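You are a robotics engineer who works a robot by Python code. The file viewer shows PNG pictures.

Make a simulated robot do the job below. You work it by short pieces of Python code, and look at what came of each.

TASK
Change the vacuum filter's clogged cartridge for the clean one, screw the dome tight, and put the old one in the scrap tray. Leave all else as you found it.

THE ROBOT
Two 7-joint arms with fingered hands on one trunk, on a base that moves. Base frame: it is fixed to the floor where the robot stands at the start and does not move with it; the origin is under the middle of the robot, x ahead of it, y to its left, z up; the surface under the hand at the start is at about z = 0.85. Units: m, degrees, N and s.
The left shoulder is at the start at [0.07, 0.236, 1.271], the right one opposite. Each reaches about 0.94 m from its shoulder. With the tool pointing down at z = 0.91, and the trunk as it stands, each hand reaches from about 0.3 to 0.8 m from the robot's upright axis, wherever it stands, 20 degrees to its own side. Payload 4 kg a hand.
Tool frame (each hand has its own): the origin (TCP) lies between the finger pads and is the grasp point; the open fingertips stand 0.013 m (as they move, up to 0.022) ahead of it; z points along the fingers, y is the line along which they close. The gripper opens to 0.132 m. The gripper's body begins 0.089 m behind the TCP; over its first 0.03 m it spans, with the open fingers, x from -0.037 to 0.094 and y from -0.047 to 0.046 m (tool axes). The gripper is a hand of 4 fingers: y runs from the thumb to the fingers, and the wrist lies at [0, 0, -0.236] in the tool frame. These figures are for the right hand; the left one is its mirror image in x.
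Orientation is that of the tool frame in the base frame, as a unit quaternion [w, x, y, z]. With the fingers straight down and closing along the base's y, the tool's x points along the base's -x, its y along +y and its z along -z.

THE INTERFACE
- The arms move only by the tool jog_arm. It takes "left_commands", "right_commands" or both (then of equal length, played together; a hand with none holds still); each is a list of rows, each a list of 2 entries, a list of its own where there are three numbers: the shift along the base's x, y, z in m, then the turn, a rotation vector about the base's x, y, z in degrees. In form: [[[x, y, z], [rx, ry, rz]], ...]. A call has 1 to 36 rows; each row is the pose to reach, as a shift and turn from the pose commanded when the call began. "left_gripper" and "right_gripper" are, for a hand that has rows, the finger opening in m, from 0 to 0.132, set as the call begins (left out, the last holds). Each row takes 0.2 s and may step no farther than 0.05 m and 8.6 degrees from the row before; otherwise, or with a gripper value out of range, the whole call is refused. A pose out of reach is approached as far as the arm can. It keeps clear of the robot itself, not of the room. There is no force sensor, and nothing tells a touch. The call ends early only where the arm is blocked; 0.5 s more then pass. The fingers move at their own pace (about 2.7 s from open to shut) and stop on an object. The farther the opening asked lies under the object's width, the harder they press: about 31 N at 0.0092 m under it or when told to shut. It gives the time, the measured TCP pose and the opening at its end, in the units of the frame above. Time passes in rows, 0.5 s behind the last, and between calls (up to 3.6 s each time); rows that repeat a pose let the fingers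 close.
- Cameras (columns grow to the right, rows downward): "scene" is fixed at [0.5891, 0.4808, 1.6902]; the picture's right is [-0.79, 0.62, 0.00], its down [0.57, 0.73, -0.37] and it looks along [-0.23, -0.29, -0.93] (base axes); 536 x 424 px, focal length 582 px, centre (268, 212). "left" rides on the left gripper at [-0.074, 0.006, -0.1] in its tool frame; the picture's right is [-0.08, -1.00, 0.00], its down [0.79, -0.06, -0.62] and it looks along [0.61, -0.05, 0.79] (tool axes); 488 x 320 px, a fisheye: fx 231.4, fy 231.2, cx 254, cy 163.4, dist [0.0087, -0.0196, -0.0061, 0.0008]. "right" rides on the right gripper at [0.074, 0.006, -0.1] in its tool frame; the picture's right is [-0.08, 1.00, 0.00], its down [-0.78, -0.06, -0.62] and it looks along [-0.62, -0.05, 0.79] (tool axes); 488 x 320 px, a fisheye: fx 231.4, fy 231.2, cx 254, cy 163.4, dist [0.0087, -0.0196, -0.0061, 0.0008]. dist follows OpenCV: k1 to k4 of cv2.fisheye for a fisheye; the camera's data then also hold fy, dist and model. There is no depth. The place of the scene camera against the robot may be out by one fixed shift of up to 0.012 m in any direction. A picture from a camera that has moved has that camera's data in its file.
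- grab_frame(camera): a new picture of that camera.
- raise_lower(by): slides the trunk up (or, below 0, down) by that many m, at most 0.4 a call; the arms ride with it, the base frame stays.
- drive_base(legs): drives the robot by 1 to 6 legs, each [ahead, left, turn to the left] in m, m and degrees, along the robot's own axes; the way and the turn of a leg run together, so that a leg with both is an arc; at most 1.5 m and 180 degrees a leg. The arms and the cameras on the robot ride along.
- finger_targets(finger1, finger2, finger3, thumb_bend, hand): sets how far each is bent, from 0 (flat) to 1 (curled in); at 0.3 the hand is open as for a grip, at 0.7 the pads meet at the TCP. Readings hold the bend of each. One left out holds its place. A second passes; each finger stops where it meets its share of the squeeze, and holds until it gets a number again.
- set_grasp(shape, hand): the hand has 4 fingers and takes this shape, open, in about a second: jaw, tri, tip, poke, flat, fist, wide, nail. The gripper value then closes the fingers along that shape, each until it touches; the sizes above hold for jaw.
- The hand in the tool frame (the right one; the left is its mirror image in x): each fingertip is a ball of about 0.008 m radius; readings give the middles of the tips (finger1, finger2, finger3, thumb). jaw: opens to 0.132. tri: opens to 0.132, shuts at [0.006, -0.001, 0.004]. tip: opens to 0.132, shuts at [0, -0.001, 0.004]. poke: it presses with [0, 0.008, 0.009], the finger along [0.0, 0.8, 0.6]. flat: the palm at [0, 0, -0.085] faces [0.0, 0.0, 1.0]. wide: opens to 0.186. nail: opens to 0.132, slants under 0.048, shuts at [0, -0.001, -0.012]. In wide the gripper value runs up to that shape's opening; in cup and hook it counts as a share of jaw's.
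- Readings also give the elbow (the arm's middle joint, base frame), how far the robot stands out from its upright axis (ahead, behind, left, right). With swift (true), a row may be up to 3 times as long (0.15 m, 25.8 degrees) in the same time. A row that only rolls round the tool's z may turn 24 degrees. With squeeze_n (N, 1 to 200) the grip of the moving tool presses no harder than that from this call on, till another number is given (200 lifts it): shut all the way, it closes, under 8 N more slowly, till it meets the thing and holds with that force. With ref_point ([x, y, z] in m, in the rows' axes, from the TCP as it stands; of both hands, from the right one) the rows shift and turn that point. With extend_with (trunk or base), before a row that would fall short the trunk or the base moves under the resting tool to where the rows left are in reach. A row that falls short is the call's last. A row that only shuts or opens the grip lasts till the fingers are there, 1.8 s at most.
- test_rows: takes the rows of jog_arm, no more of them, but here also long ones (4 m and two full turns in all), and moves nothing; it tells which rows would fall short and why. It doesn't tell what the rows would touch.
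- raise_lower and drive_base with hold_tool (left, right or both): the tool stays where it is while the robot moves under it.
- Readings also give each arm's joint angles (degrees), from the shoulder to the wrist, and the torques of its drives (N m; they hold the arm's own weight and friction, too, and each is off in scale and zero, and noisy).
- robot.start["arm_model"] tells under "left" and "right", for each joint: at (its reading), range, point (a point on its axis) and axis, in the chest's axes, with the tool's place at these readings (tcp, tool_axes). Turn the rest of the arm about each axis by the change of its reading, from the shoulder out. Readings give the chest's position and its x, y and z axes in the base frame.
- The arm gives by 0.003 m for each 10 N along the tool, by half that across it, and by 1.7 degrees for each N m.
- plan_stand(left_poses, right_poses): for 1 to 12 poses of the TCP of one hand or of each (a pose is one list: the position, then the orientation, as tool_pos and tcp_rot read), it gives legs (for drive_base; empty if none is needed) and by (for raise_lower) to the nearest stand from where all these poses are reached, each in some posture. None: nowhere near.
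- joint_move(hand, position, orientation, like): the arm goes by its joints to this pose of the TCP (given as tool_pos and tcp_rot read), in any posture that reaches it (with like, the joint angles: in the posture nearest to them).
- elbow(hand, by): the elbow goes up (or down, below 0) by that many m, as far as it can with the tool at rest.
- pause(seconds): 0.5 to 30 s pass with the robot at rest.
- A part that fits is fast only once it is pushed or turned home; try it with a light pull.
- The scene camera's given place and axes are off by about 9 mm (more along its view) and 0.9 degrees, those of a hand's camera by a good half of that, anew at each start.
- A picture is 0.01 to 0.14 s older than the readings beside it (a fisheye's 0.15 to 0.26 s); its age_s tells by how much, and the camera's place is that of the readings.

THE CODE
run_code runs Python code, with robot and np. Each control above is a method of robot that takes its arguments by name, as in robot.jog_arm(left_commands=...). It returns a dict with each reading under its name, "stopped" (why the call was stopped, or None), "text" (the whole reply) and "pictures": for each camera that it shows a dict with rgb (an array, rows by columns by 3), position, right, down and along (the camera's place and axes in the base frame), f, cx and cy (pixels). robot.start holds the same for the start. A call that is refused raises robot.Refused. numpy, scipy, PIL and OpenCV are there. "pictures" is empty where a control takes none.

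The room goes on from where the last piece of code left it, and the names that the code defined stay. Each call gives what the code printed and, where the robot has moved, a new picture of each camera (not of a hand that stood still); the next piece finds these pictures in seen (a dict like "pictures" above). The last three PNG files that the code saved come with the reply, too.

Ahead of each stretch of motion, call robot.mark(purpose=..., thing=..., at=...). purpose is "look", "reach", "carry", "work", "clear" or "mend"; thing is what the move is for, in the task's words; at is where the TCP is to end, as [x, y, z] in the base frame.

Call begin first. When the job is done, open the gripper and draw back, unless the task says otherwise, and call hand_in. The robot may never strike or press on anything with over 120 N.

Request:
begin()

```text
The code runs in /workdir/runs/start0.
time: 0.0
left_tool_pos: [0.3369, 0.3982, 1.1685]
left_tcp_rot: [-0.001, 0.0, 1.0, 0.0]
left_grip_width: 0.1318
left_shape: jaw
left_bend: [0.3, 0.3, 0.3, 0.3]
left_fingertips: [[-0.0231, 0.0741, 0.0044], [-0.0001, 0.0747, 0.0052], [0.023, 0.0736, 0.0048], [-0.0002, -0.0771, 0.0044]]
left_joint angles: [12.7, 134.2, 3.2, 131.4, -69.5, 42.8, -134.4]
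left_joint torques: [4.71, 10.15, 5.71, -5.42, 0.0, -0.11, 0.05]
left_elbow: [0.0466, 0.4856, 1.5136]
right_tool_pos: [0.5612, -0.0016, 1.0626]
right_tcp_rot: [-0.001, 0.0, 1.0, -0.001]
right_grip_width: 0.1321
right_shape: jaw
right_bend: [0.3, 0.3, 0.3, 0.3]
right_fingertips: [[0.0227, 0.0748, 0.0056], [-0.0006, 0.0749, 0.0045], [-0.022, 0.0742, 0.0052], [0.0005, -0.0756, 0.0036]]
right_joint angles: [111.2, 6.1, -103.6, 77.7, -83.7, 22.8, 70.4]
right_joint torques: [14.96, 1.27, 7.04, -4.76, 0.36, -0.53, -0.11]
right_elbow: [0.3958, -0.2419, 1.3906]
trunk travel left (down, up): [-0.75, 0.19]
robot x, y, heading: [0.0016, 0.0005, 0.2]
stands out: [0.612, 0.288, 0.57, 0.313]
chest position: [0.004, 0.0018, 1.272]
chest axes: [[1.0, 0.0, -0.0029], [0.0, 1.0, -0.0015], [0.0029, 0.0015, 1.0]]
at 0 s; pictures: scene, right, left
```

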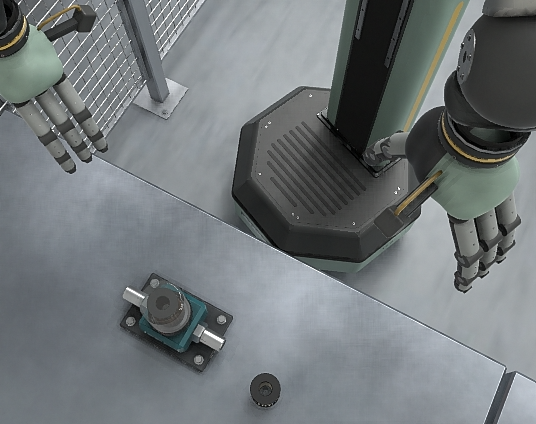

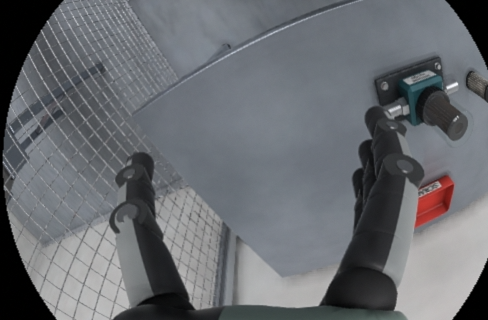

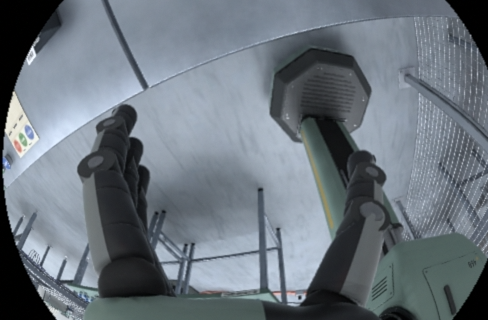

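```python
from PIL import Image
import cv2
def save(rgb,name,crop=None,s=3):
    im=Image.fromarray(np.asarray(rgb).astype(np.uint8))
    if crop: im=im.crop(crop)
    im=im.resize((im.width*s,im.height*s),Image.LANCZOS); im.save(name)
P=robot.start['pictures']
for k,v in P.items():
    print(k,{a:b for a,b in v.items() if a!='rgb'})
save(P['scene']['rgb'],'s.png',(100,250,320,424),5)
save(P['right']['rgb'],'r.png',(340,30,488,250),5)
save(P['scene']['rgb'],'s2.png',None,2)
print(robot.start['arm_model'])
print(robot.start.keys())
```

```text
scene {'position': array([0.5891, 0.4808, 1.6902]), 'right': array([-0.7879,  0.6158,  0.    ]), 'down': array([ 0.5729,  0.733 , -0.3668]), 'along': array([-0.2259, -0.289 , -0.9303]), 'f': 582.5, 'cx': 268.0, 'cy': 212.0, 'age_s': 0.119}
right {'position': array([0.4892, 0.0033, 1.1643]), 'right': array([ 0.0767,  0.9971, -0.0019]), 'down': array([ 0.7852, -0.0591,  0.6164]), 'along': array([ 0.6145, -0.0487, -0.7875]), 'f': 231.4, 'cx': 254.0, 'cy': 163.4, 'fy': 231.2, 'dist': array([ 0.0087, -0.0196, -0.0061,  0.0008]), 'model': 'fisheye', 'age_s': 0.188}
left {'position': array([0.4111, 0.4049, 1.2697]), 'right': array([ 0.0776, -0.997 ,  0.0026]), 'down': array([-0.7842, -0.0594,  0.6177]), 'along': array([-0.6156, -0.05  , -0.7864]), 'f': 231.4, 'cx': 254.0, 'cy': 163.4, 'fy': 231.2, 'dist': array([ 0.0087, -0.0196, -0.0061,  0.0008]), 'model': 'fisheye', 'age_s': 0.231}
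{'left': {'at': [12.71, 134.16, 3.19, 131.36, -69.54, 42.82, -134.39], 'range': [[-66.0, 170.0], [-23.0, 147.0], [-147.0, 147.0], [2.0, 144.0], [-84.0, 84.0], [-115.0, 115.0], [-172.0, 172.0]], 'point': [[0.0663, 0.1604, 0.0007], [0.0663, 0.2336, 0.0008], [0.0501, 0.3083, 0.0717], [0.0426, 0.4812, 0.2453], [0.2905, 0.3564, 0.1958], [0.3289, 0.3939, 0.1385], [0.3292, 0.394, 0.0835]], 'axis': [[0.0, -1.0, -0.0015], [0.9749, -0.0003, 0.2228], [0.1552, -0.7164, -0.6802], [0.2138, 0.6966, -0.6848], [-0.5208, -0.5118, -0.6832], [-0.6996, 0.7145, -0.002], [-0.0049, -0.002, 1.0]], 'slides': [False, False, False, False, False, False, False], 'tcp': [0.3301, 0.3943, -0.0979], 'tool_axes': [[-1.0, -0.0001, -0.0049], [-0.0001, 1.0, 0.002], [0.0049, 0.002, -1.0]]}, 'right': {'at': [111.17, 6.12, -103.55, 77.74, -83.68, 22.82, 70.41], 'range': [[-66.0, 170.0], [-23.0, 147.0], [-147.0, 147.0], [2.0, 144.0], [-84.0, 84.0], [-115.0, 115.0], [-172.0, 172.0]], 'point': [[0.0663, -0.1641, 0.0002], [0.0663, -0.2374, 0.0001], [0.1628, -0.2486, 0.0378], [0.3937, -0.2443, 0.1201], [0.5258, 0.0043, 0.1049], [0.5548, -0.0058, 0.0327], [0.555, -0.0057, -0.0223]], 'axis': [[0.0, -1.0, -0.0015], [0.3639, 0.0014, -0.9314], [0.9261, -0.1072, 0.3617], [-0.3305, 0.2316, 0.9149], [0.8664, -0.3101, 0.3915], [0.3357, 0.942, 0.0031], [0.0047, 0.0016, -1.0]], 'slides': [False, False, False, False, False, False, False], 'tcp': [0.5559, -0.0054, -0.2037], 'tool_axes': [[-1.0, 0.0005, -0.0047], [0.0005, 1.0, 0.0016], [0.0047, 0.0016, -1.0]]}}
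dict_keys(['stopped', 'text', 'time', 'left_tool_pos', 'left_tcp_rot', 'left_grip_width', 'left_shape', 'left_bend', 'left_fingertips', 'left_joint angles', 'left_joint torques', 'left_elbow', 'right_tool_pos', 'right_tcp_rot', 'right_grip_width', 'right_shape', 'right_bend', 'right_fingertips', 'right_joint angles', 'right_joint torques', 'right_elbow', 'trunk travel left (down, up)', 'robot x, y, heading', 'stands out', 'chest position', 'chest axes', 'pictures', 'arm_model'])
at 0 s; pictures: s.png, r.png, s2.png
```

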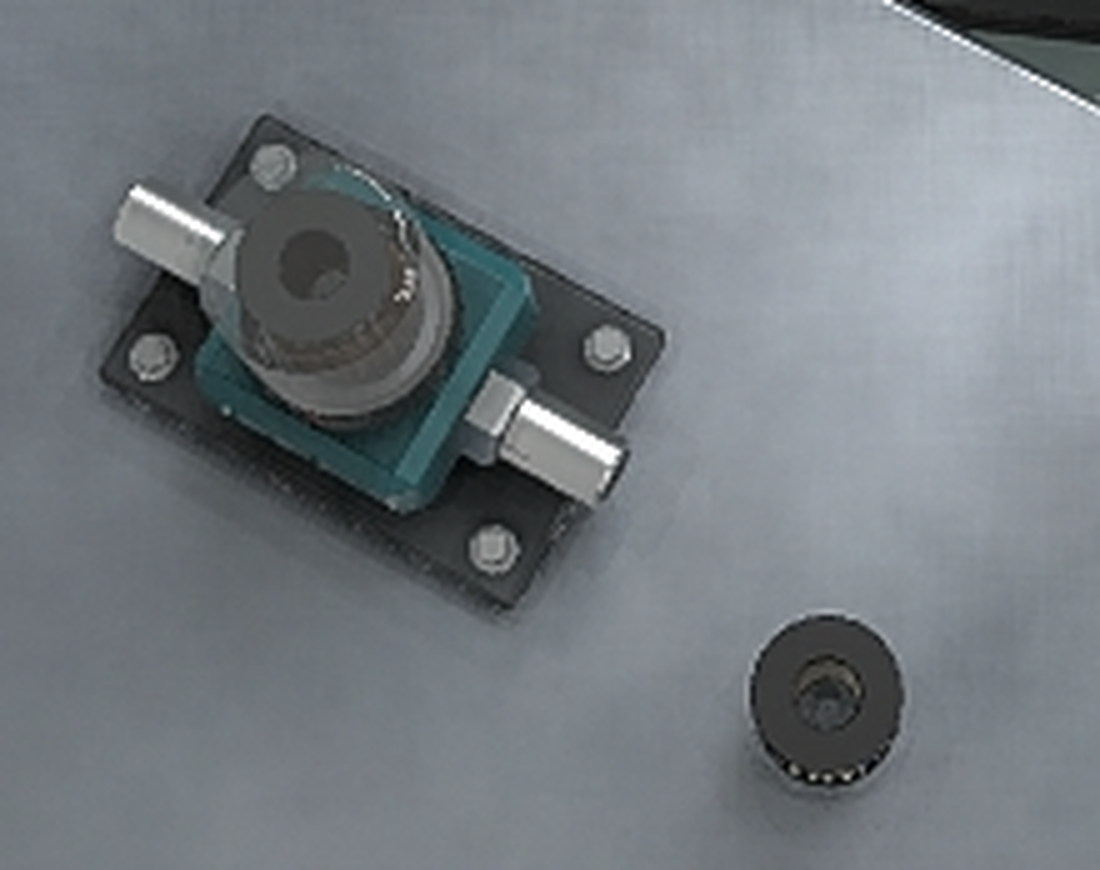

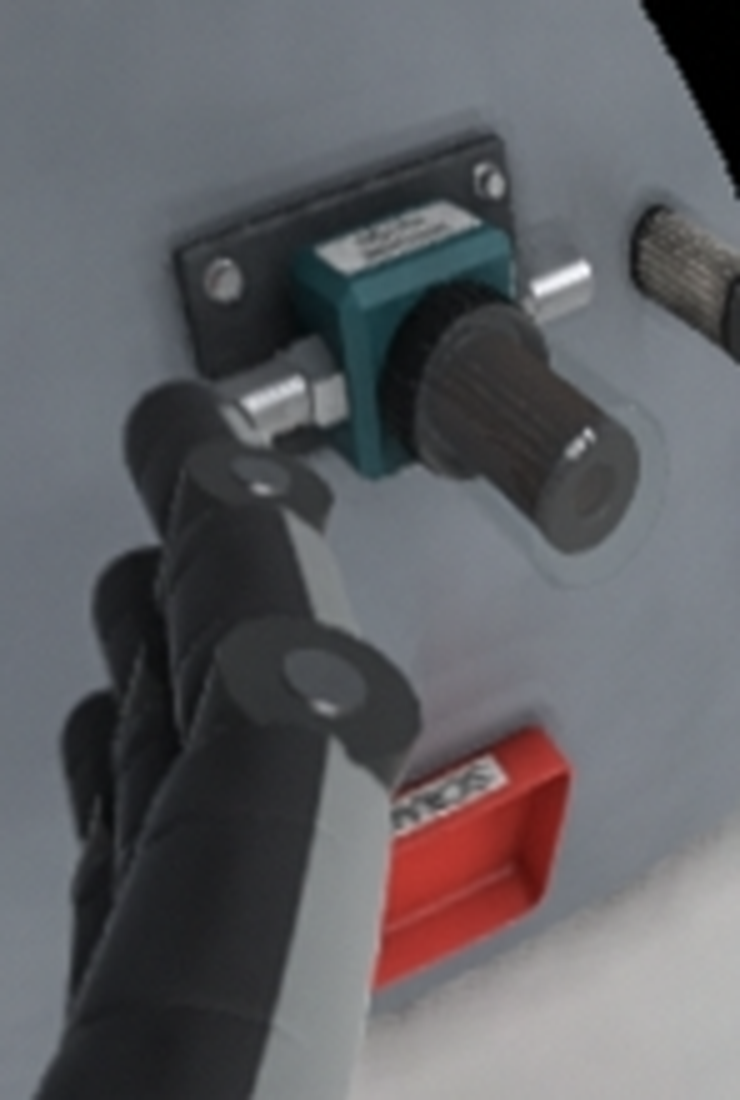

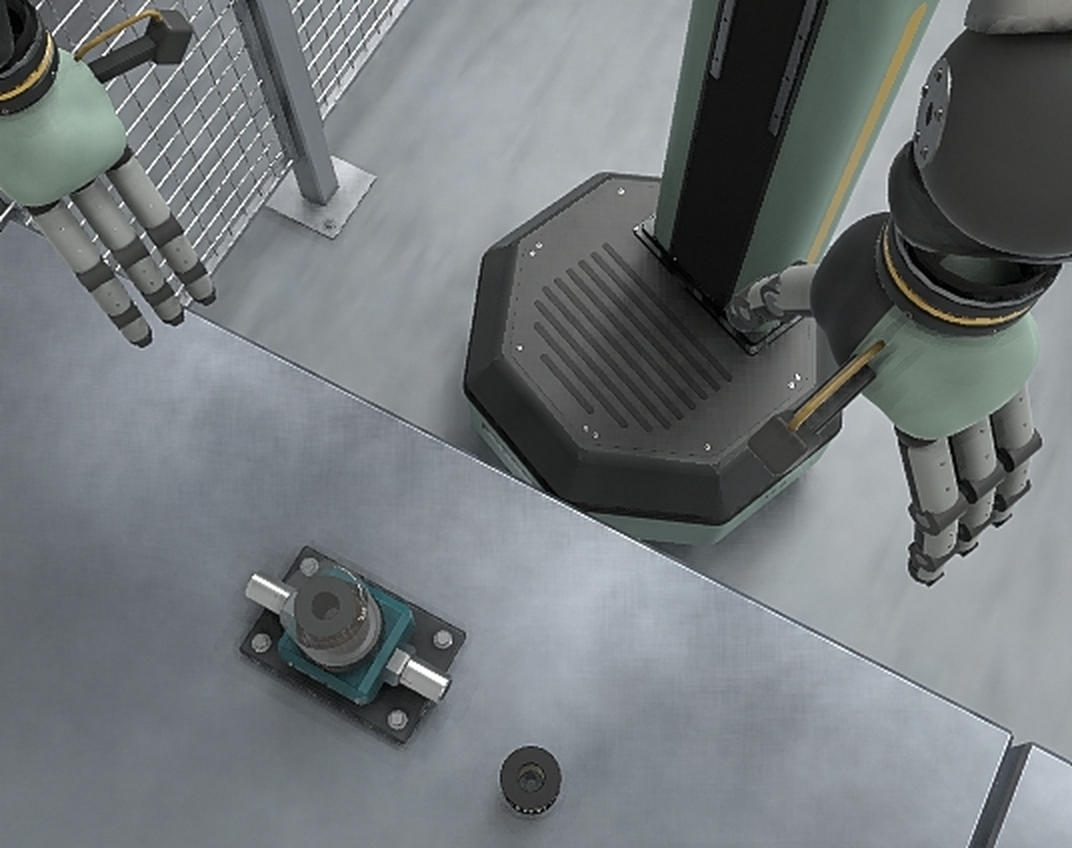

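```python
from scipy.spatial.transform import Rotation as Rot
def ray(c,u,v):
    if c.get('model')=='fisheye':
        x=(u-c['cx'])/c['f']; y=(v-c['cy'])/c['fy']
        td=np.hypot(x,y); th=td; k=c['dist']
        for _ in range(20):
            f=th*(1+k[0]*th**2+k[1]*th**4+k[2]*th**6+k[3]*th**8)-td
            df=1+3*k[0]*th**2+5*k[1]*th**4+7*k[2]*th**6+9*k[3]*th**8
            th-=f/df
        s=np.sin(th)/max(td,1e-9)
        d=np.array([x*s,y*s,np.cos(th)])
    else:
        d=np.array([(u-c['cx'])/c['f'],(v-c['cy'])/c['f'],1.])
    w=d[0]*np.array(c['right'])+d[1]*np.array(c['down'])+d[2]*np.array(c['along'])
    return np.array(c['position']),w/np.linalg.norm(w)
def proj(c,p):
    q=np.asarray(p,float)-np.array(c['position'])
    x=q@np.array(c['right']); y=q@np.array(c['down']); z=q@np.array(c['along'])
    if c.get('model')=='fisheye':
        r=np.hypot(x,y); th=np.arctan2(r,z); k=c['dist']
        td=th*(1+k[0]*th**2+k[1]*th**4+k[2]*th**6+k[3]*th**8)
        return np.stack([c['cx']+c['f']*td*x/r,c['cy']+c['fy']*td*y/r],-1)
    return np.stack([c['cx']+c['f']*x/z,c['cy']+c['f']*y/z],-1)
def onz(c,u,v,z):
    o,d=ray(c,u,v); return o+d*(z-o[2])/d[2]
def tri(*obs):
    A=np.zeros((3,3));b=np.zeros(3);R=[]
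    for c,u,v in obs:
        o,d=ray(c,u,v);M=np.eye(3)-np.outer(d,d);A+=M;b+=M@o;R.append((o,M))
    p=np.linalg.solve(A,b)
    return p.round(4),[round(np.linalg.norm(M@(p-o)),4) for o,M in R]
S=P['scene'];R0=P['right']
s=lambda x,y:(S,100+x/5-.5,250+y/5-.5)
r=lambda x,y:(R0,340+x/5-.5,30+y/5-.5)
print('cart top',tri(s(313,265),r(592,490)))
print('bolt1',tri(s(273,165),r(222,280)))
print('bolt2',tri(s(607,348),r(488,180)))
print('corner1',tri(s(263,116),r(172,250)))
print('corner2',tri(s(668,333),r(500,133)))
print('pipe end',tri(s(615,478),r(588,272)))
for z in (.85,.86,.88,.9,.92):
    print(z,'cart',onz(*s(828,692),z),onz(*r(665,250),z),'tray',onz(*r(540,728),z),onz(*r(570,765),z),onz(*r(540,905),z))
for p in [(100,160),(300,263),(505,367)]: print(onz(S,*p,.85))
```

```text
cart top (array([0.5997, 0.2671, 0.9633]), [np.float64(0.0063), np.float64(0.0063)])
bolt1 (array([0.5928, 0.2003, 0.8449]), [np.float64(0.0063), np.float64(0.0063)])
bolt2 (array([0.5463, 0.3073, 0.8471]), [np.float64(0.0054), np.float64(0.0054)])
corner1 (array([0.5863, 0.1838, 0.8383]), [np.float64(0.0059), np.float64(0.0059)])
corner2 (array([0.5293, 0.314 , 0.8428]), [np.float64(0.0052), np.float64(0.0052)])
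pipe end (array([0.5665, 0.3432, 0.8738]), [np.float64(0.0044), np.float64(0.0044)])
0.85 cart [0.5495732  0.42372588 0.85      ] [0.56060693 0.42105387 0.85      ] tray [0.80587887 0.45017226 0.85      ] [0.83620616 0.49530199 0.85      ] [0.95766797 0.55022566 0.85      ]
0.86 cart [0.55004364 0.42440517 0.86      ] [0.55833499 0.40776231 0.86      ] tray [0.79580319 0.43595424 0.86      ] [0.82516556 0.47964809 0.86      ] [0.94276284 0.53282427 0.86      ]
0.88 cart [0.55098453 0.42576376 0.88      ] [0.55379112 0.38117918 0.88      ] tray [0.77565181 0.40751821 0.88      ] [0.80308435 0.4483403  0.88      ] [0.9129526  0.49802149 0.88      ]
0.9 cart [0.55192542 0.42712234 0.9       ] [0.54924725 0.35459605 0.9       ] tray [0.75550043 0.37908218 0.9       ] [0.78100314 0.4170325  0.9       ] [0.88314236 0.46321871 0.9       ]
0.92 cart [0.55286631 0.42848093 0.92      ] [0.54470338 0.32801292 0.92      ] tray [0.73534906 0.35064615 0.92      ] [0.75892194 0.38572471 0.92      ] [0.85333212 0.42841594 0.92      ]
[ 0.54247935 -0.01724092  0.85      ]
[0.39788907 0.31406002 0.85      ]
[0.26702715 0.60880021 0.85      ]
at 0 s; pictures: none, as the robot has not moved
```

```python
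def save(rgb,name,crop=None,s=3,gamma=1.0,rot=0):
    a=np.asarray(rgb).astype(float)
    a=255*(a/255)**gamma
    im=Image.fromarray(a.clip(0,255).astype(np.uint8))
    if crop: im=im.crop(crop)
    im=im.resize((im.width*s,im.height*s),Image.BICUBIC)
    if rot: im=im.rotate(rot,expand=True)
    im.save(name)
save(P['right']['rgb'],'r.png',(370,50,488,160),9,0.7)
save(P['left']['rgb'],'l.png',None,3,0.8)
save(P['scene']['rgb'],'s.png',(115,265,240,380),9,0.7)
```

```text
at 0 s; pictures: r.png, l.png, s.png
```

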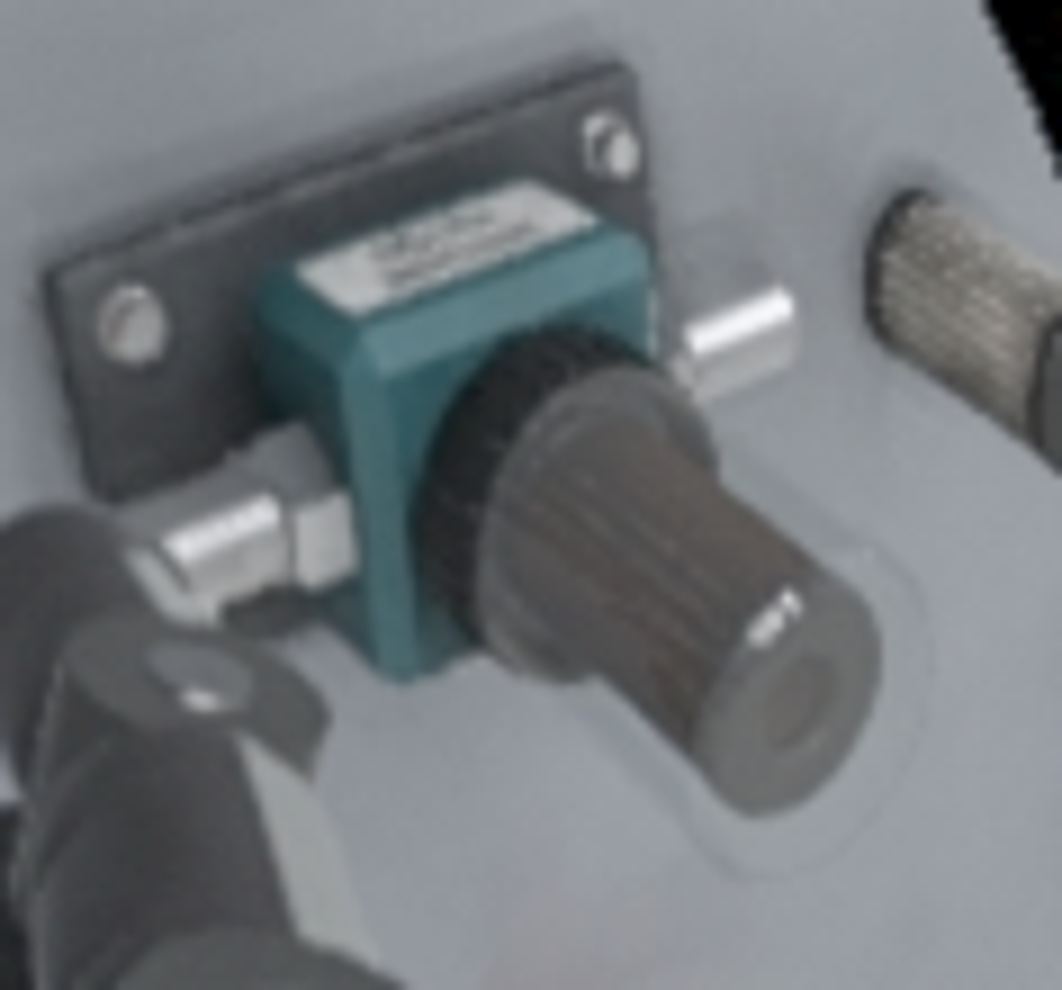

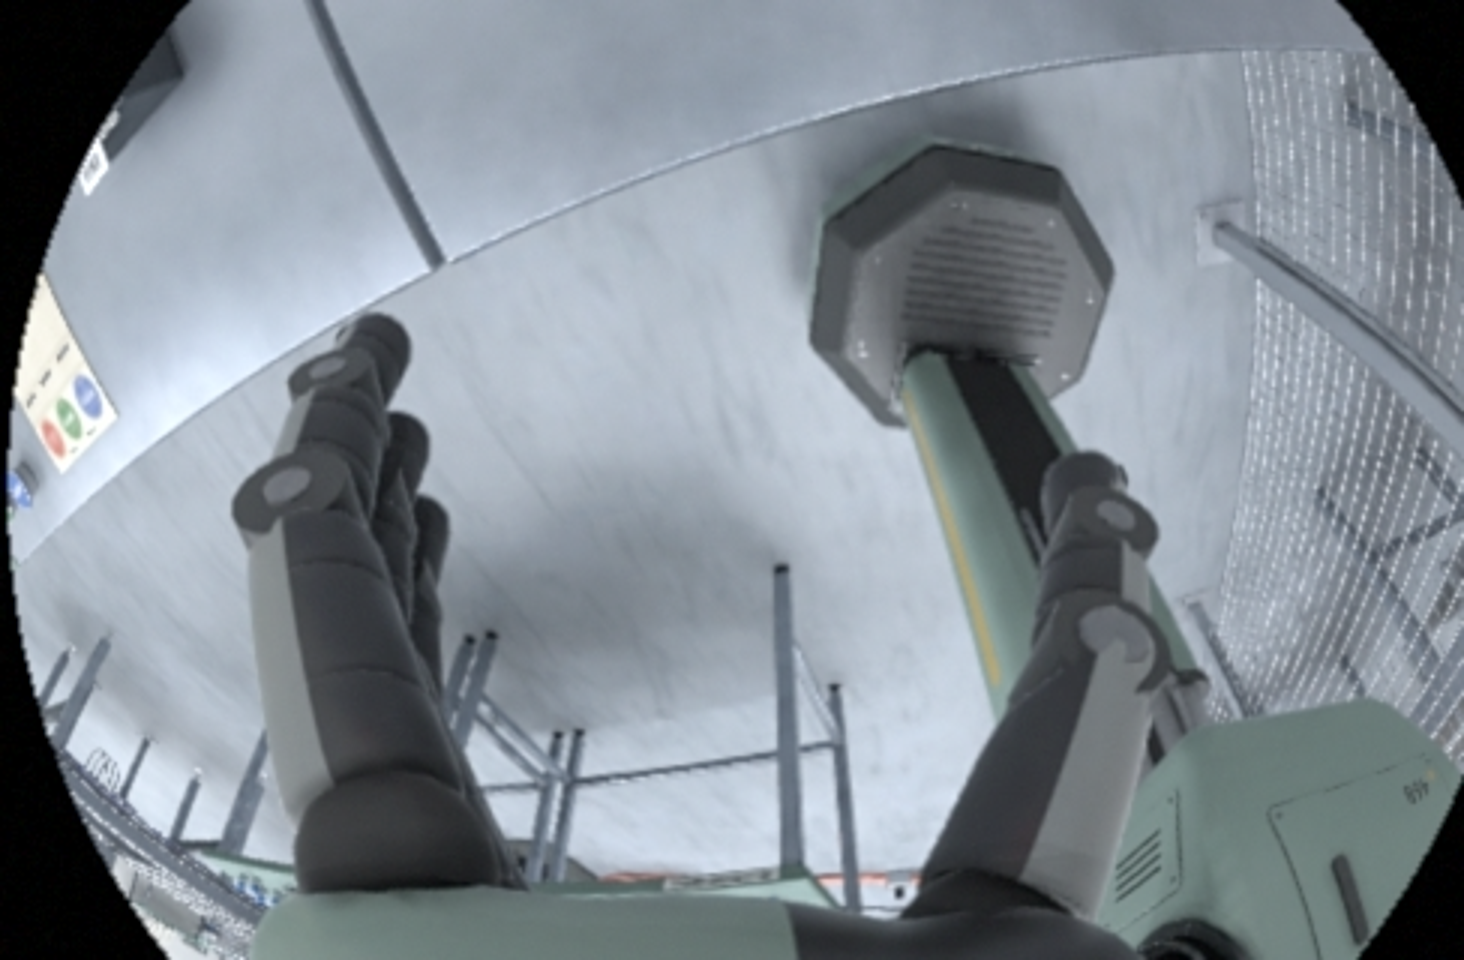

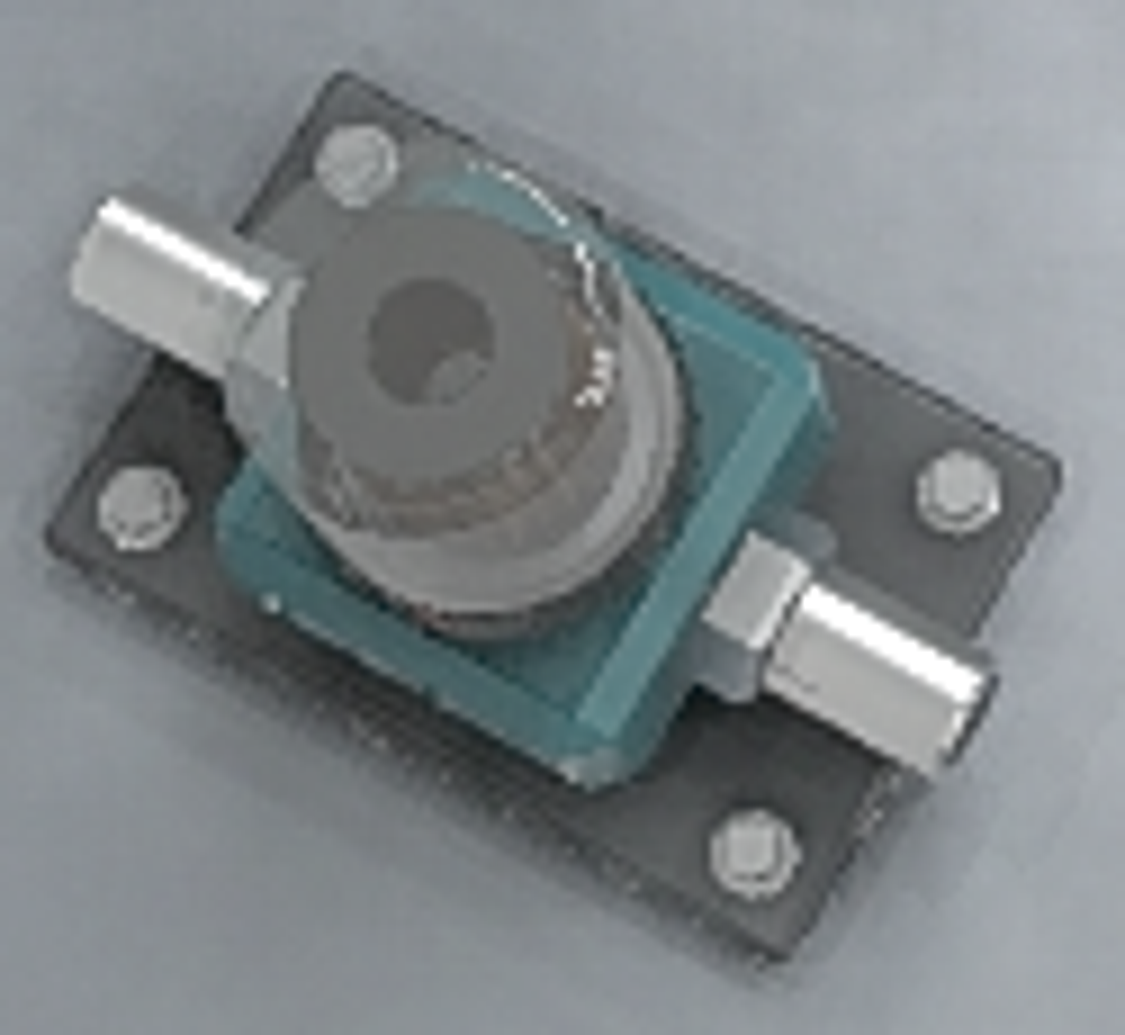

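```python
from scipy.optimize import least_squares
AM=robot.start['arm_model']
def fk(side,q,allp=False):
    m=AM[side]; T=np.eye(4); pts=[];axs=[]
    for i in range(7):
        a=np.array(m['axis'][i]);a/=np.linalg.norm(a);p=np.array(m['point'][i])
        pts.append(T[:3,:3]@p+T[:3,3]);axs.append(T[:3,:3]@a)
        R=Rot.from_rotvec(a*np.radians(q[i]-m['at'][i])).as_matrix()
        M=np.eye(4);M[:3,:3]=R;M[:3,3]=p-R@p;T=T@M
    pos=T[:3,:3]@np.array(m['tcp'])+T[:3,3]; Rm=T[:3,:3]@np.array(m['tool_axes']).T
    return (pos,Rm,np.array(pts),np.array(axs)) if allp else (pos,Rm)
RD=np.diag([-1.,1,-1])
def Rz(a): return Rot.from_euler('z',a,degrees=True).as_matrix()
def quat(R):
    x,y,z,w=Rot.from_matrix(R).as_quat(); return [float(w),float(x),float(y),float(z)]
def qR(q): return Rot.from_quat([q[1],q[2],q[3],q[0]]).as_matrix()
def ik(side,p,R,base,q0=None,zc=1.272):
    m=AM[side];rg=np.array(m['range']);q0=np.clip(np.array(m['at'] if q0 is None else q0,float),rg[:,0]+.1,rg[:,1]-.1)
    Rb=Rz(base[2]);pc=Rb.T@(np.array(p)-np.array([base[0]+.003,base[1],zc]));Rc=Rb.T@R
    mid=rg.mean(1);hw=(rg[:,1]-rg[:,0])/2
    def f(q):
        a,b=fk(side,q); return np.r_[(a-pc)*1000,Rot.from_matrix(b@Rc.T).as_rotvec()*300,0.5*((q-mid)/hw)[:6]**3]
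    r=least_squares(f,q0,bounds=(rg[:,0],rg[:,1]))
    return r.x.round(0),round(np.linalg.norm(r.fun[:3]),1),round(np.linalg.norm(r.fun[3:6])/300*57.3,1)
F=np.array([.6,.263]);C=np.array([.557,.425]);T=np.array([.868,.42])
qd=quat(RD)
print(robot.plan_stand(left_poses=[[*F,.95,*qd],[*F,1.04,*qd],[*C,.9,*qd],[*T,.92,*qd]],right_poses=[[*F,.95,*qd],[*F,1.08,*qd]]))
for base in [(.146,.064,0),(.135,.09,0),(.146,.064,8),(.16,.03,8)]:
    print(base)
    print(' R dome',ik('right',[*F,.95],RD,base),ik('right',[*F,1.08],RD,base))
    for nm,p in [('F',[*F,.95]),('F+',[*F,1.05]),('C',[*C,.9]),('T',[*T,.91]),('T+',[*T,1.0])]:
        print(' L',nm,ik('left',p,Rz(-150)@RD,base,[60,30,-80,90,-60,30,0]),ik('left',p,Rz(-150)@RD,base))
for p in [(232,193),(268,250),(362,262),(408,238),(240,128)]: print(onz(S,*p,.2).round(3))
```

```text
{'stopped': None, 'text': 'legs: [[0.225, 0.15, 0.0]]\nby: 0.0', 'legs': [[0.225, 0.15, 0.0]], 'by': 0.0, 'pictures': {}}
(0.146, 0.064, 0)
 R dome (array([ 94., -23., -97.,  60., -84.,   7.,  83.]), np.float64(0.3), np.float64(0.1)) (array([ 116.,  -23., -101.,   64.,  -82.,   31.,   86.]), np.float64(0.7), np.float64(0.1))
 L F (array([ 113.,   40., -122.,  119.,  -67.,    7.,  106.]), np.float64(0.0), np.float64(0.0)) (array([ -66.,  147.,   70.,  144.,  -79.,   -5., -172.]), np.float64(92.3), np.float64(51.5))
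 L F+ (array([ 129.,   39., -124.,  121.,  -69.,   22.,  107.]), np.float64(0.0), np.float64(0.0)) (array([ -66.,  147.,   84.,  144.,  -84.,    8., -172.]), np.float64(107.9), np.float64(49.0))
 L C (array([ 103.,   69., -118.,  120.,  -74.,   -4.,   79.]), np.float64(0.0), np.float64(0.0)) (array([ -66.,  147.,   42.,  144.,  -82.,  -29., -172.]), np.float64(60.8), np.float64(58.0))
 L T (array([  91.,   11., -147.,   22.,  -61.,   51.,   55.]), np.float64(3.6), np.float64(0.8)) (array([ -66.,  147.,    2.,   38.,   84.,   93., -172.]), np.float64(239.2), np.float64(23.9))
 L T+ (array([ 100.,   12., -147.,   25.,  -70.,   53.,   48.]), np.float64(4.8), np.float64(1.0)) (array([ -66.,  147.,   10.,   35.,   84.,  101., -172.]), np.float64(181.1), np.float64(19.2))
(0.135, 0.09, 0)
 R dome (array([ 107.,  -21., -115.,   72.,  -65.,   24.,   94.]), np.float64(0.0), np.float64(0.0)) (array([ 127.,  -20., -115.,   75.,  -61.,   43.,   98.]), np.float64(0.0), np.float64(0.0))
 L F (array([ 112.,   35., -122.,  116.,  -66.,    9.,  108.]), np.float64(0.0), np.float64(0.0)) (array([ -66.,  147.,   72.,  144.,  -78.,   -4., -172.]), np.float64(101.5), np.float64(51.0))
 L F+ (array([ 128.,   34., -123.,  118.,  -67.,   23.,  109.]), np.float64(0.0), np.float64(0.0)) (array([ -66.,  147.,   87.,  144.,  -84.,    7., -172.]), np.float64(107.2), np.float64(48.6))
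 L C (array([ 104.,   64., -119.,  119.,  -72.,   -3.,   83.]), np.float64(0.0), np.float64(0.0)) (array([ -66.,  147.,   47.,  144.,  -81.,  -25., -172.]), np.float64(68.4), np.float64(57.1))
 L T (array([  91.,    9., -147.,   22.,  -60.,   51.,   58.]), np.float64(6.7), np.float64(1.4)) (array([ -66.,  147.,    4.,   39.,   84.,   93., -172.]), np.float64(249.9), np.float64(24.5))
 L T+ (array([ 100.,   10., -147.,   25.,  -69.,   53.,   52.]), np.float64(7.5), np.float64(1.6)) (array([ -66.,  147.,   12.,   36.,   84.,  101., -172.]), np.float64(193.1), np.float64(20.2))
(0.146, 0.064, 8)
 R dome (array([ 107.,  -14., -115.,   78.,  -64.,   23.,  102.]), np.float64(0.0), np.float64(0.0)) (array([ 126.,  -14., -115.,   80.,  -62.,   40.,  104.]), np.float64(0.0), np.float64(0.0))
 L F (array([ 112.,   28., -121.,  112.,  -64.,   11.,  103.]), np.float64(0.0), np.float64(0.0)) (array([ -66.,  147.,   77.,  144.,  -77.,   -2., -172.]), np.float64(119.8), np.float64(57.6))
 L F+ (array([ 127.,   28., -122.,  114.,  -65.,   24.,  104.]), np.float64(0.0), np.float64(0.0)) (array([ -62.,  147.,   88.,  144.,  -78.,   12., -172.]), np.float64(127.7), np.float64(54.2))
 L C (array([ 104.,   55., -120.,  114.,  -70.,   -0.,   79.]), np.float64(0.0), np.float64(0.0)) (array([ -66.,  147.,   50.,  144.,  -83.,  -26., -172.]), np.float64(78.3), np.float64(63.7))
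 L T (array([  91.,    3., -147.,   21.,  -57.,   50.,   58.]), np.float64(18.4), np.float64(3.7)) (array([ -66.,  147.,   16.,   42.,   84.,  103., -172.]), np.float64(294.3), np.float64(26.4))
 L T+ (array([ 100.,    3., -147.,   25.,  -65.,   53.,   54.]), np.float64(18.1), np.float64(3.8)) (array([ -66.,  147.,   24.,   40.,   84.,  110., -172.]), np.float64(241.2), np.float64(22.2))
(0.16, 0.03, 8)
 R dome (array([ 107.,  -20., -115.,   72.,  -65.,   24.,  102.]), np.float64(0.0), np.float64(0.0)) (array([ 126.,  -19., -115.,   75.,  -61.,   43.,  105.]), np.float64(0.0), np.float64(0.0))
 L F (array([ 112.,   34., -122.,  115.,  -65.,    9.,  100.]), np.float64(0.0), np.float64(0.0)) (array([ -66.,  147.,   74.,  144.,  -79.,   -3., -172.]), np.float64(106.5), np.float64(58.4))
 L F+ (array([ 128.,   34., -123.,  117.,  -67.,   23.,  101.]), np.float64(0.0), np.float64(0.0)) (array([ -66.,  147.,   88.,  144.,  -84.,    9., -172.]), np.float64(113.9), np.float64(55.9))
 L C (array([ 104.,   61., -120.,  114.,  -71.,   -1.,   73.]), np.float64(0.0), np.float64(0.0)) (array([ -66.,  147.,   43.,  144.,  -84.,  -33., -172.]), np.float64(63.8), np.float64(64.6))
 L T (array([  91.,    6., -147.,   21.,  -58.,   51.,   55.]), np.float64(14.9), np.float64(3.0)) (array([ -66.,  147.,   14.,   41.,   84.,  103., -172.]), np.float64(279.9), np.float64(25.5))
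 L T+ (array([ 100.,    6., -147.,   25.,  -66.,   53.,   49.]), np.float64(15.1), np.float64(3.2)) (array([ -66.,  147.,   23.,   39.,   84.,  111., -172.]), np.float64(225.5), np.float64(20.9))
[ 0.271 -0.089  0.2  ]
[0.295 0.104 0.2  ]
[0.118 0.284 0.2  ]
[-0.024  0.31   0.2  ]
[ 0.129 -0.24   0.2  ]
at 0 s; pictures: scene
```

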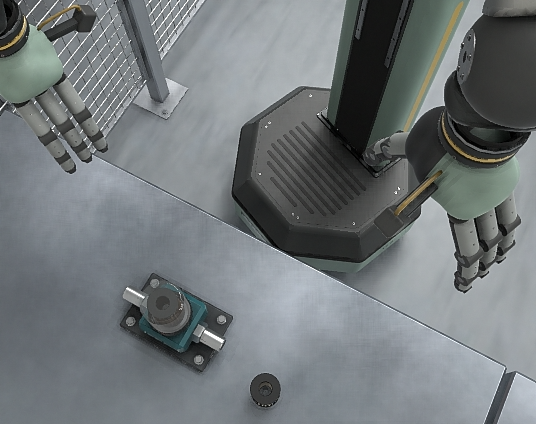

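```python
ang=np.radians(23.7);nn=np.array([np.cos(ang),np.sin(ang)]);tt=np.array([-np.sin(ang),np.cos(ang)])
T=0.958*nn+0.04*tt;print(T)
qL=[100,30,-120,90,-65,20,70]
for h in (-8,0,8):
  for t in (-0.06,-0.03,0,.03,.06):
    b=0.18*nn+t*tt;base=(*b.round(3),h)
    a=ik('right',[*F,.95],RD,base);c=ik('left',[*T,.9],Rz(200)@RD,base,qL)
    print(h,t,b.round(3),'R',a[0],a[1],'| L',c[0],c[1])
```

```text
[0.86112685 0.42169247]
-8 -0.06 [0.189 0.017] R [ 90. -23. -92.  74. -79.  -0.  89.] 44.0 | L [  97.   45. -122.   54.  -70.   19.   39.] 0.0
-8 -0.03 [0.177 0.045] R [ 90. -23. -92.  72. -82.   1.  87.] 31.4 | L [  96.   41. -122.   53.  -70.   20.   42.] 0.0
-8 0 [0.165 0.072] R [ 91. -23. -93.  69. -84.   2.  84.] 19.8 | L [  96.   37. -123.   50.  -70.   22.   44.] 0.0
-8 0.03 [0.153 0.1  ] R [ 92. -23. -95.  66. -84.   4.  82.] 8.1 | L [  95.   33. -124.   47.  -70.   24.   45.] 0.0
-8 0.06 [0.141 0.127] R [ 102.  -23. -107.   70.  -73.   18.   86.] 0.0 | L [  94.   28. -125.   43.  -69.   27.   47.] 0.0
0 -0.06 [0.189 0.017] R [ 91. -23. -93.  68. -84.   2.  91.] 18.5 | L [  94.   28. -126.   40.  -69.   28.   37.] 0.0
0 -0.03 [0.177 0.045] R [ 93. -23. -95.  66. -84.   5.  89.] 5.9 | L [  94.   23. -128.   38.  -68.   31.   39.] 0.0
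0 0 [0.165 0.072] R [ 107.  -23. -113.   74.  -65.   23.   99.] 0.0 | L [  93.   18. -132.   34.  -67.   35.   42.] 0.0
0 0.03 [0.153 0.1  ] R [ 108.  -18. -114.   78.  -64.   22.   98.] 0.0 | L [  93.   13. -139.   31.  -63.   42.   47.] 0.0
0 0.06 [0.141 0.127] R [ 108.  -14. -114.   82.  -64.   21.   97.] 0.0 | L [  93.    8. -147.   29.  -57.   49.   54.] 0.0
8 -0.06 [0.189 0.017] R [ 107.  -22. -113.   74.  -65.   24.  106.] 0.0 | L [  90.    7. -147.   22.  -60.   51.   41.] 0.5
8 -0.03 [0.177 0.045] R [ 108.  -17. -114.   79.  -64.   22.  106.] 0.0 | L [  90.    5. -147.   22.  -59.   51.   44.] 3.0
8 0 [0.165 0.072] R [ 108.  -13. -114.   84.  -63.   21.  105.] 0.0 | L [  90.    2. -147.   22.  -58.   51.   47.] 6.2
8 0.03 [0.153 0.1  ] R [ 109.   -8. -115.   88.  -63.   20.  105.] 0.0 | L [  90.   -0. -147.   22.  -57.   50.   51.] 9.9
8 0.06 [0.141 0.127] R [ 109.   -4. -116.   91.  -62.   19.  103.] 0.0 | L [  90.   -2. -147.   22.  -56.   50.   54.] 14.3
at 0 s; pictures: none, as the robot has not moved
```

```python
from PIL import ImageDraw
def tips(rd,side):
    return np.array(rd[side+'_tool_pos'])+np.array(rd[side+'_fingertips'])@qR(rd[side+'_tcp_rot']).T
def view(c,name,crop=None,s=4,gamma=.8,pts=(),lines=(),grid=10):
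    a=255*(np.asarray(c['rgb']).astype(float)/255)**gamma
    im=Image.fromarray(a.clip(0,255).astype(np.uint8))
    crop=crop or (0,0,im.width,im.height)
    im=im.crop(crop);im=im.resize((im.width*s,im.height*s),Image.BICUBIC)
    d=ImageDraw.Draw(im);tr=lambda uv:((uv[0]+.5-crop[0])*s,(uv[1]+.5-crop[1])*s)
    for p in pts:
        x,y=tr(proj(c,p));d.line([x-5,y,x+5,y],fill='red');d.line([x,y-5,x,y+5],fill='red')
    for i,L in enumerate(lines):
        for uv in proj(c,np.array(L)):
            x,y=tr(uv);d.ellipse([x-1,y-1,x+1,y+1],fill=['red','lime','yellow','cyan','magenta'][i%5])
    if name: im.save(name)
    return im
def circ(c,r,n=60):
    a=np.linspace(0,2*np.pi,n,endpoint=False);return np.array(c)+r*np.c_[np.cos(a),np.sin(a),0*a]
def ball(cam,p,r=.008,n=30):
    d=p-np.array(cam['position']);d/=np.linalg.norm(d);u=np.cross(d,[1,0,.1]);u/=np.linalg.norm(u);v=np.cross(d,u)
    a=np.linspace(0,2*np.pi,n,endpoint=False);return p+r*(np.outer(np.cos(a),u)+np.outer(np.sin(a),v))
st=robot.start
a=view(S,None,(40,110,130,190),7,lines=[ball(S,p) for p in tips(st,'right')])
b=view(S,None,(430,225,520,305),7,lines=[ball(S,p) for p in tips(st,'left')])
def hcat(ims,name):
    W=sum(i.width for i in ims);H=max(i.height for i in ims);o=Image.new('RGB',(W,H));x=0
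    for i in ims:o.paste(i,(x,0));x+=i.width
    o.save(name)
hcat([a,b],'s.png')
view(R0,'r.png',(100,90,430,220),4,lines=[ball(R0,p) for p in tips(st,'right')])
L0=P['left'];view(L0,'l.png',(80,90,410,220),4,lines=[ball(L0,p) for p in tips(st,'left')])
```

```text
at 0 s; pictures: s.png, r.png, l.png
```

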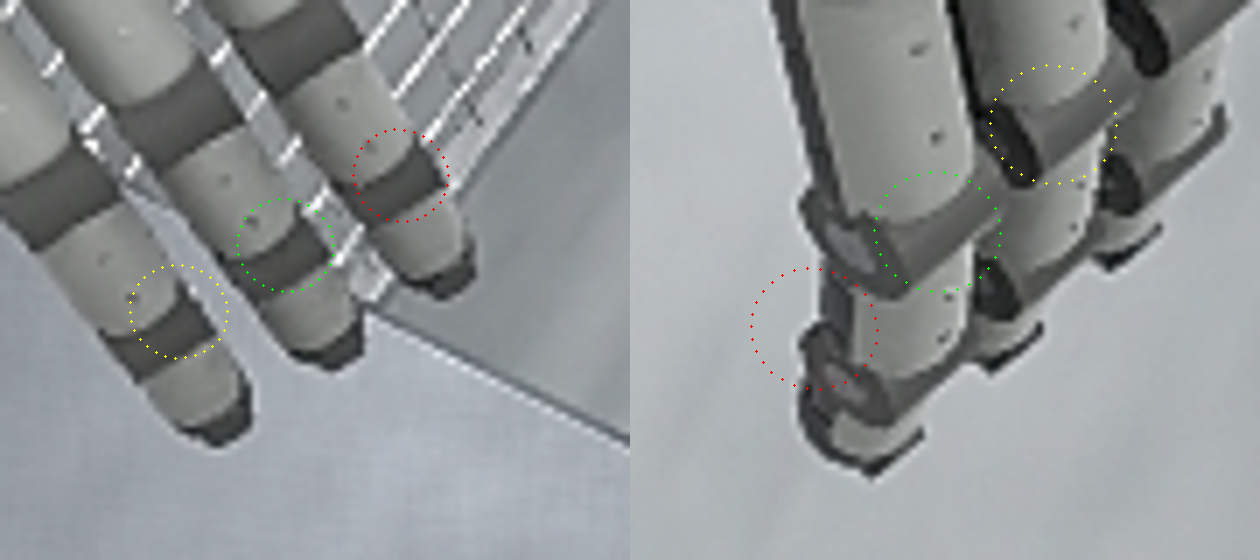

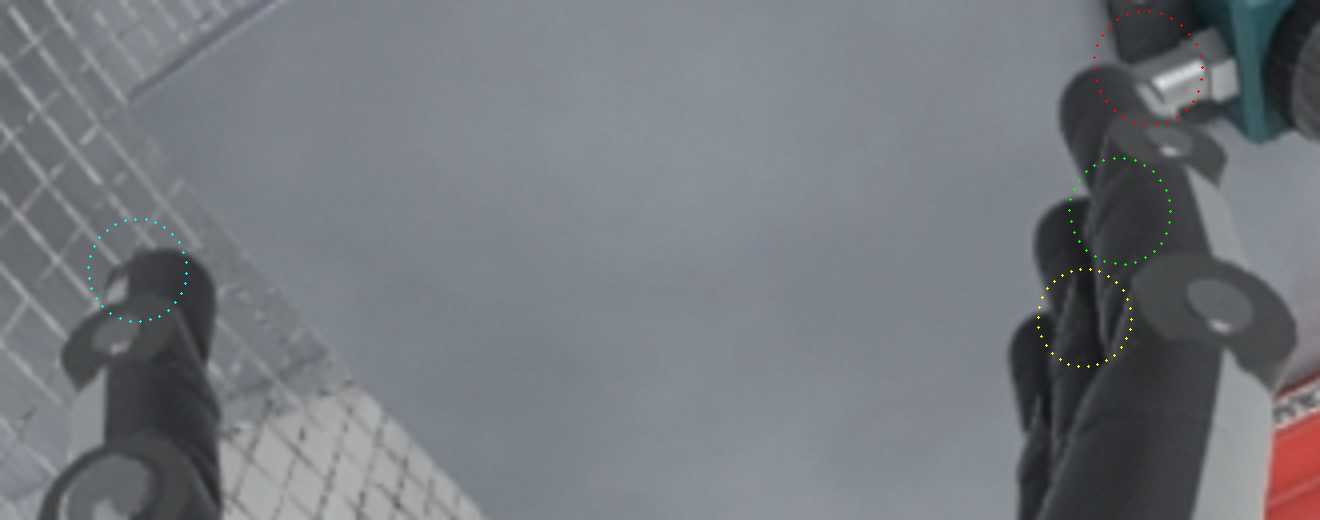

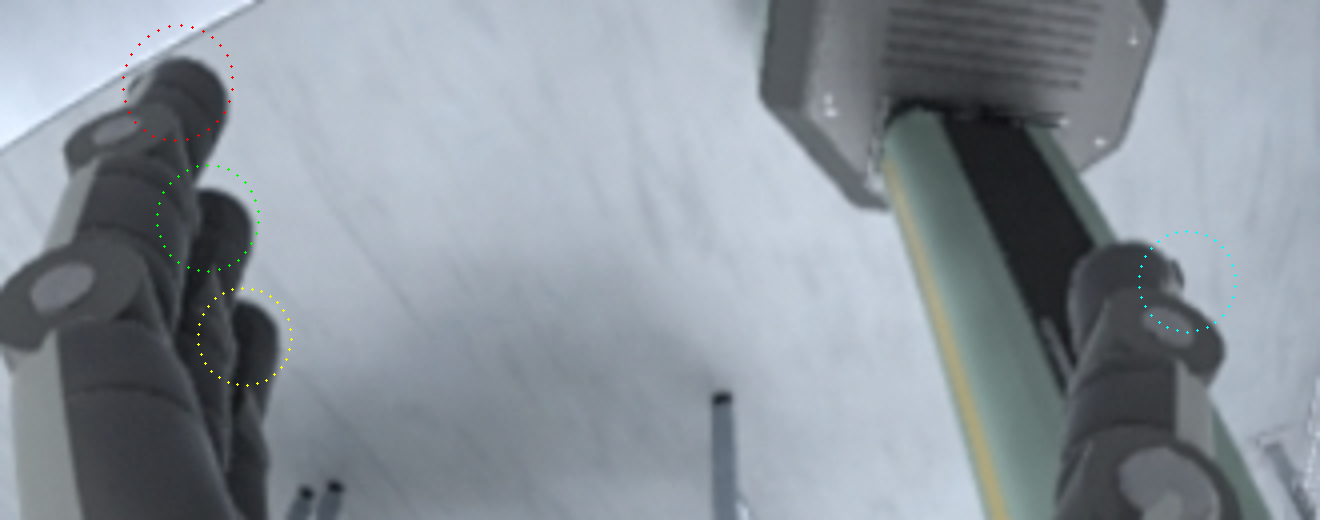

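```python
LOG=[('start',st)]
def show(rd,keys=('tool_pos','tcp_rot','grip_width','bend','joint angles','joint torques'),sides=('left','right')):
    print('t',rd['time'],'stopped',rd['stopped'],'base',rd['robot x, y, heading'],'chest',rd['chest position'])
    for sd in sides:
        print(sd,*[f"{k}={np.array(rd[sd+'_'+k]).tolist()}" for k in keys])
robot.mark(purpose='reach',thing='dome',at=[0.718,0.093,1.063])
rd=robot.drive_base(legs=[[0.157,0.095,0]])
show(rd);LOG.append(('drive',rd));print(rd['pictures'].keys())
```

```text
t 2.1 stopped None base [0.1481, 0.0981, 0.2] chest [0.156, 0.0995, 1.2704]
left tool_pos=[0.4883, 0.4962, 1.1688] tcp_rot=[-0.001, -0.001, 1.0, 0.0] grip_width=0.1318 bend=[0.3, 0.3, 0.3, 0.3] joint angles=[12.7, 134.2, 3.3, 131.4, -69.5, 42.9, -134.3] joint torques=[5.76, 10.7, 5.52, -5.37, -0.11, -0.07, 0.03]
right tool_pos=[0.7139, 0.0968, 1.0633] tcp_rot=[-0.001, 0.0, 1.0, -0.002] grip_width=0.1321 bend=[0.3, 0.3, 0.3, 0.3] joint angles=[111.2, 6.1, -103.5, 77.8, -83.8, 22.9, 70.4] joint torques=[15.6, 1.58, 7.71, -4.29, 0.25, -0.54, -0.06]
dict_keys([])
at 2 s; pictures: scene, right, left
```

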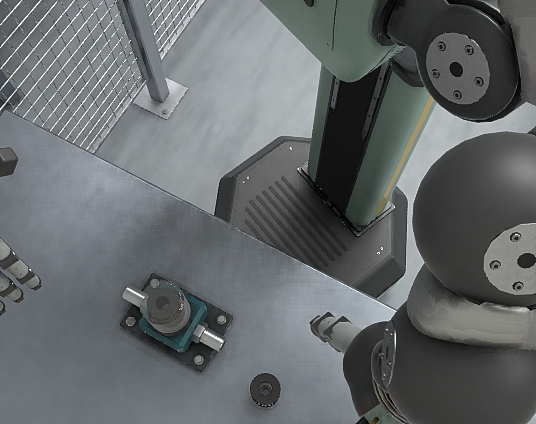

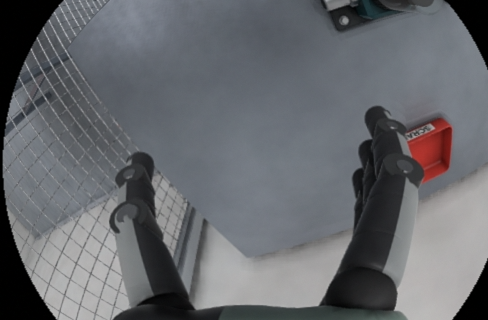

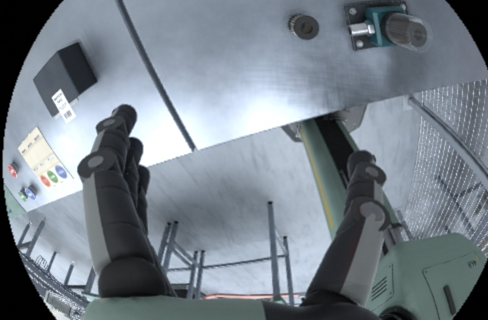

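```python
V1=dict(seen)
for k,v in V1.items(): print(k,{a:b for a,b in v.items() if a in('position','right','down','along')})
view(V1['left'],'l.png',(280,0,440,70),9,.7)
view(V1['right'],'r.png',(310,0,470,190),6,.7)
view(V1['scene'],'s.png',(0,225,70,325),8,.8,lines=[ball(S,p) for p in tips(rd,'right')])
```

```text
scene {'position': array([0.5891, 0.4808, 1.6902]), 'right': array([-0.7879,  0.6158,  0.    ]), 'down': array([ 0.5729,  0.733 , -0.3668]), 'along': array([-0.2259, -0.289 , -0.9303])}
right {'position': array([0.6406, 0.1009, 1.1637]), 'right': array([ 0.0782,  0.997 , -0.0017]), 'down': array([ 0.7866, -0.0606,  0.6145]), 'along': array([ 0.6125, -0.0494, -0.7889])}
left {'position': array([0.5632, 0.5022, 1.2696]), 'right': array([ 0.0786, -0.9969,  0.0023]), 'down': array([-0.7842, -0.0604,  0.6177]), 'along': array([-0.6156, -0.0504, -0.7864])}
at 2 s; pictures: l.png, r.png, s.png
```

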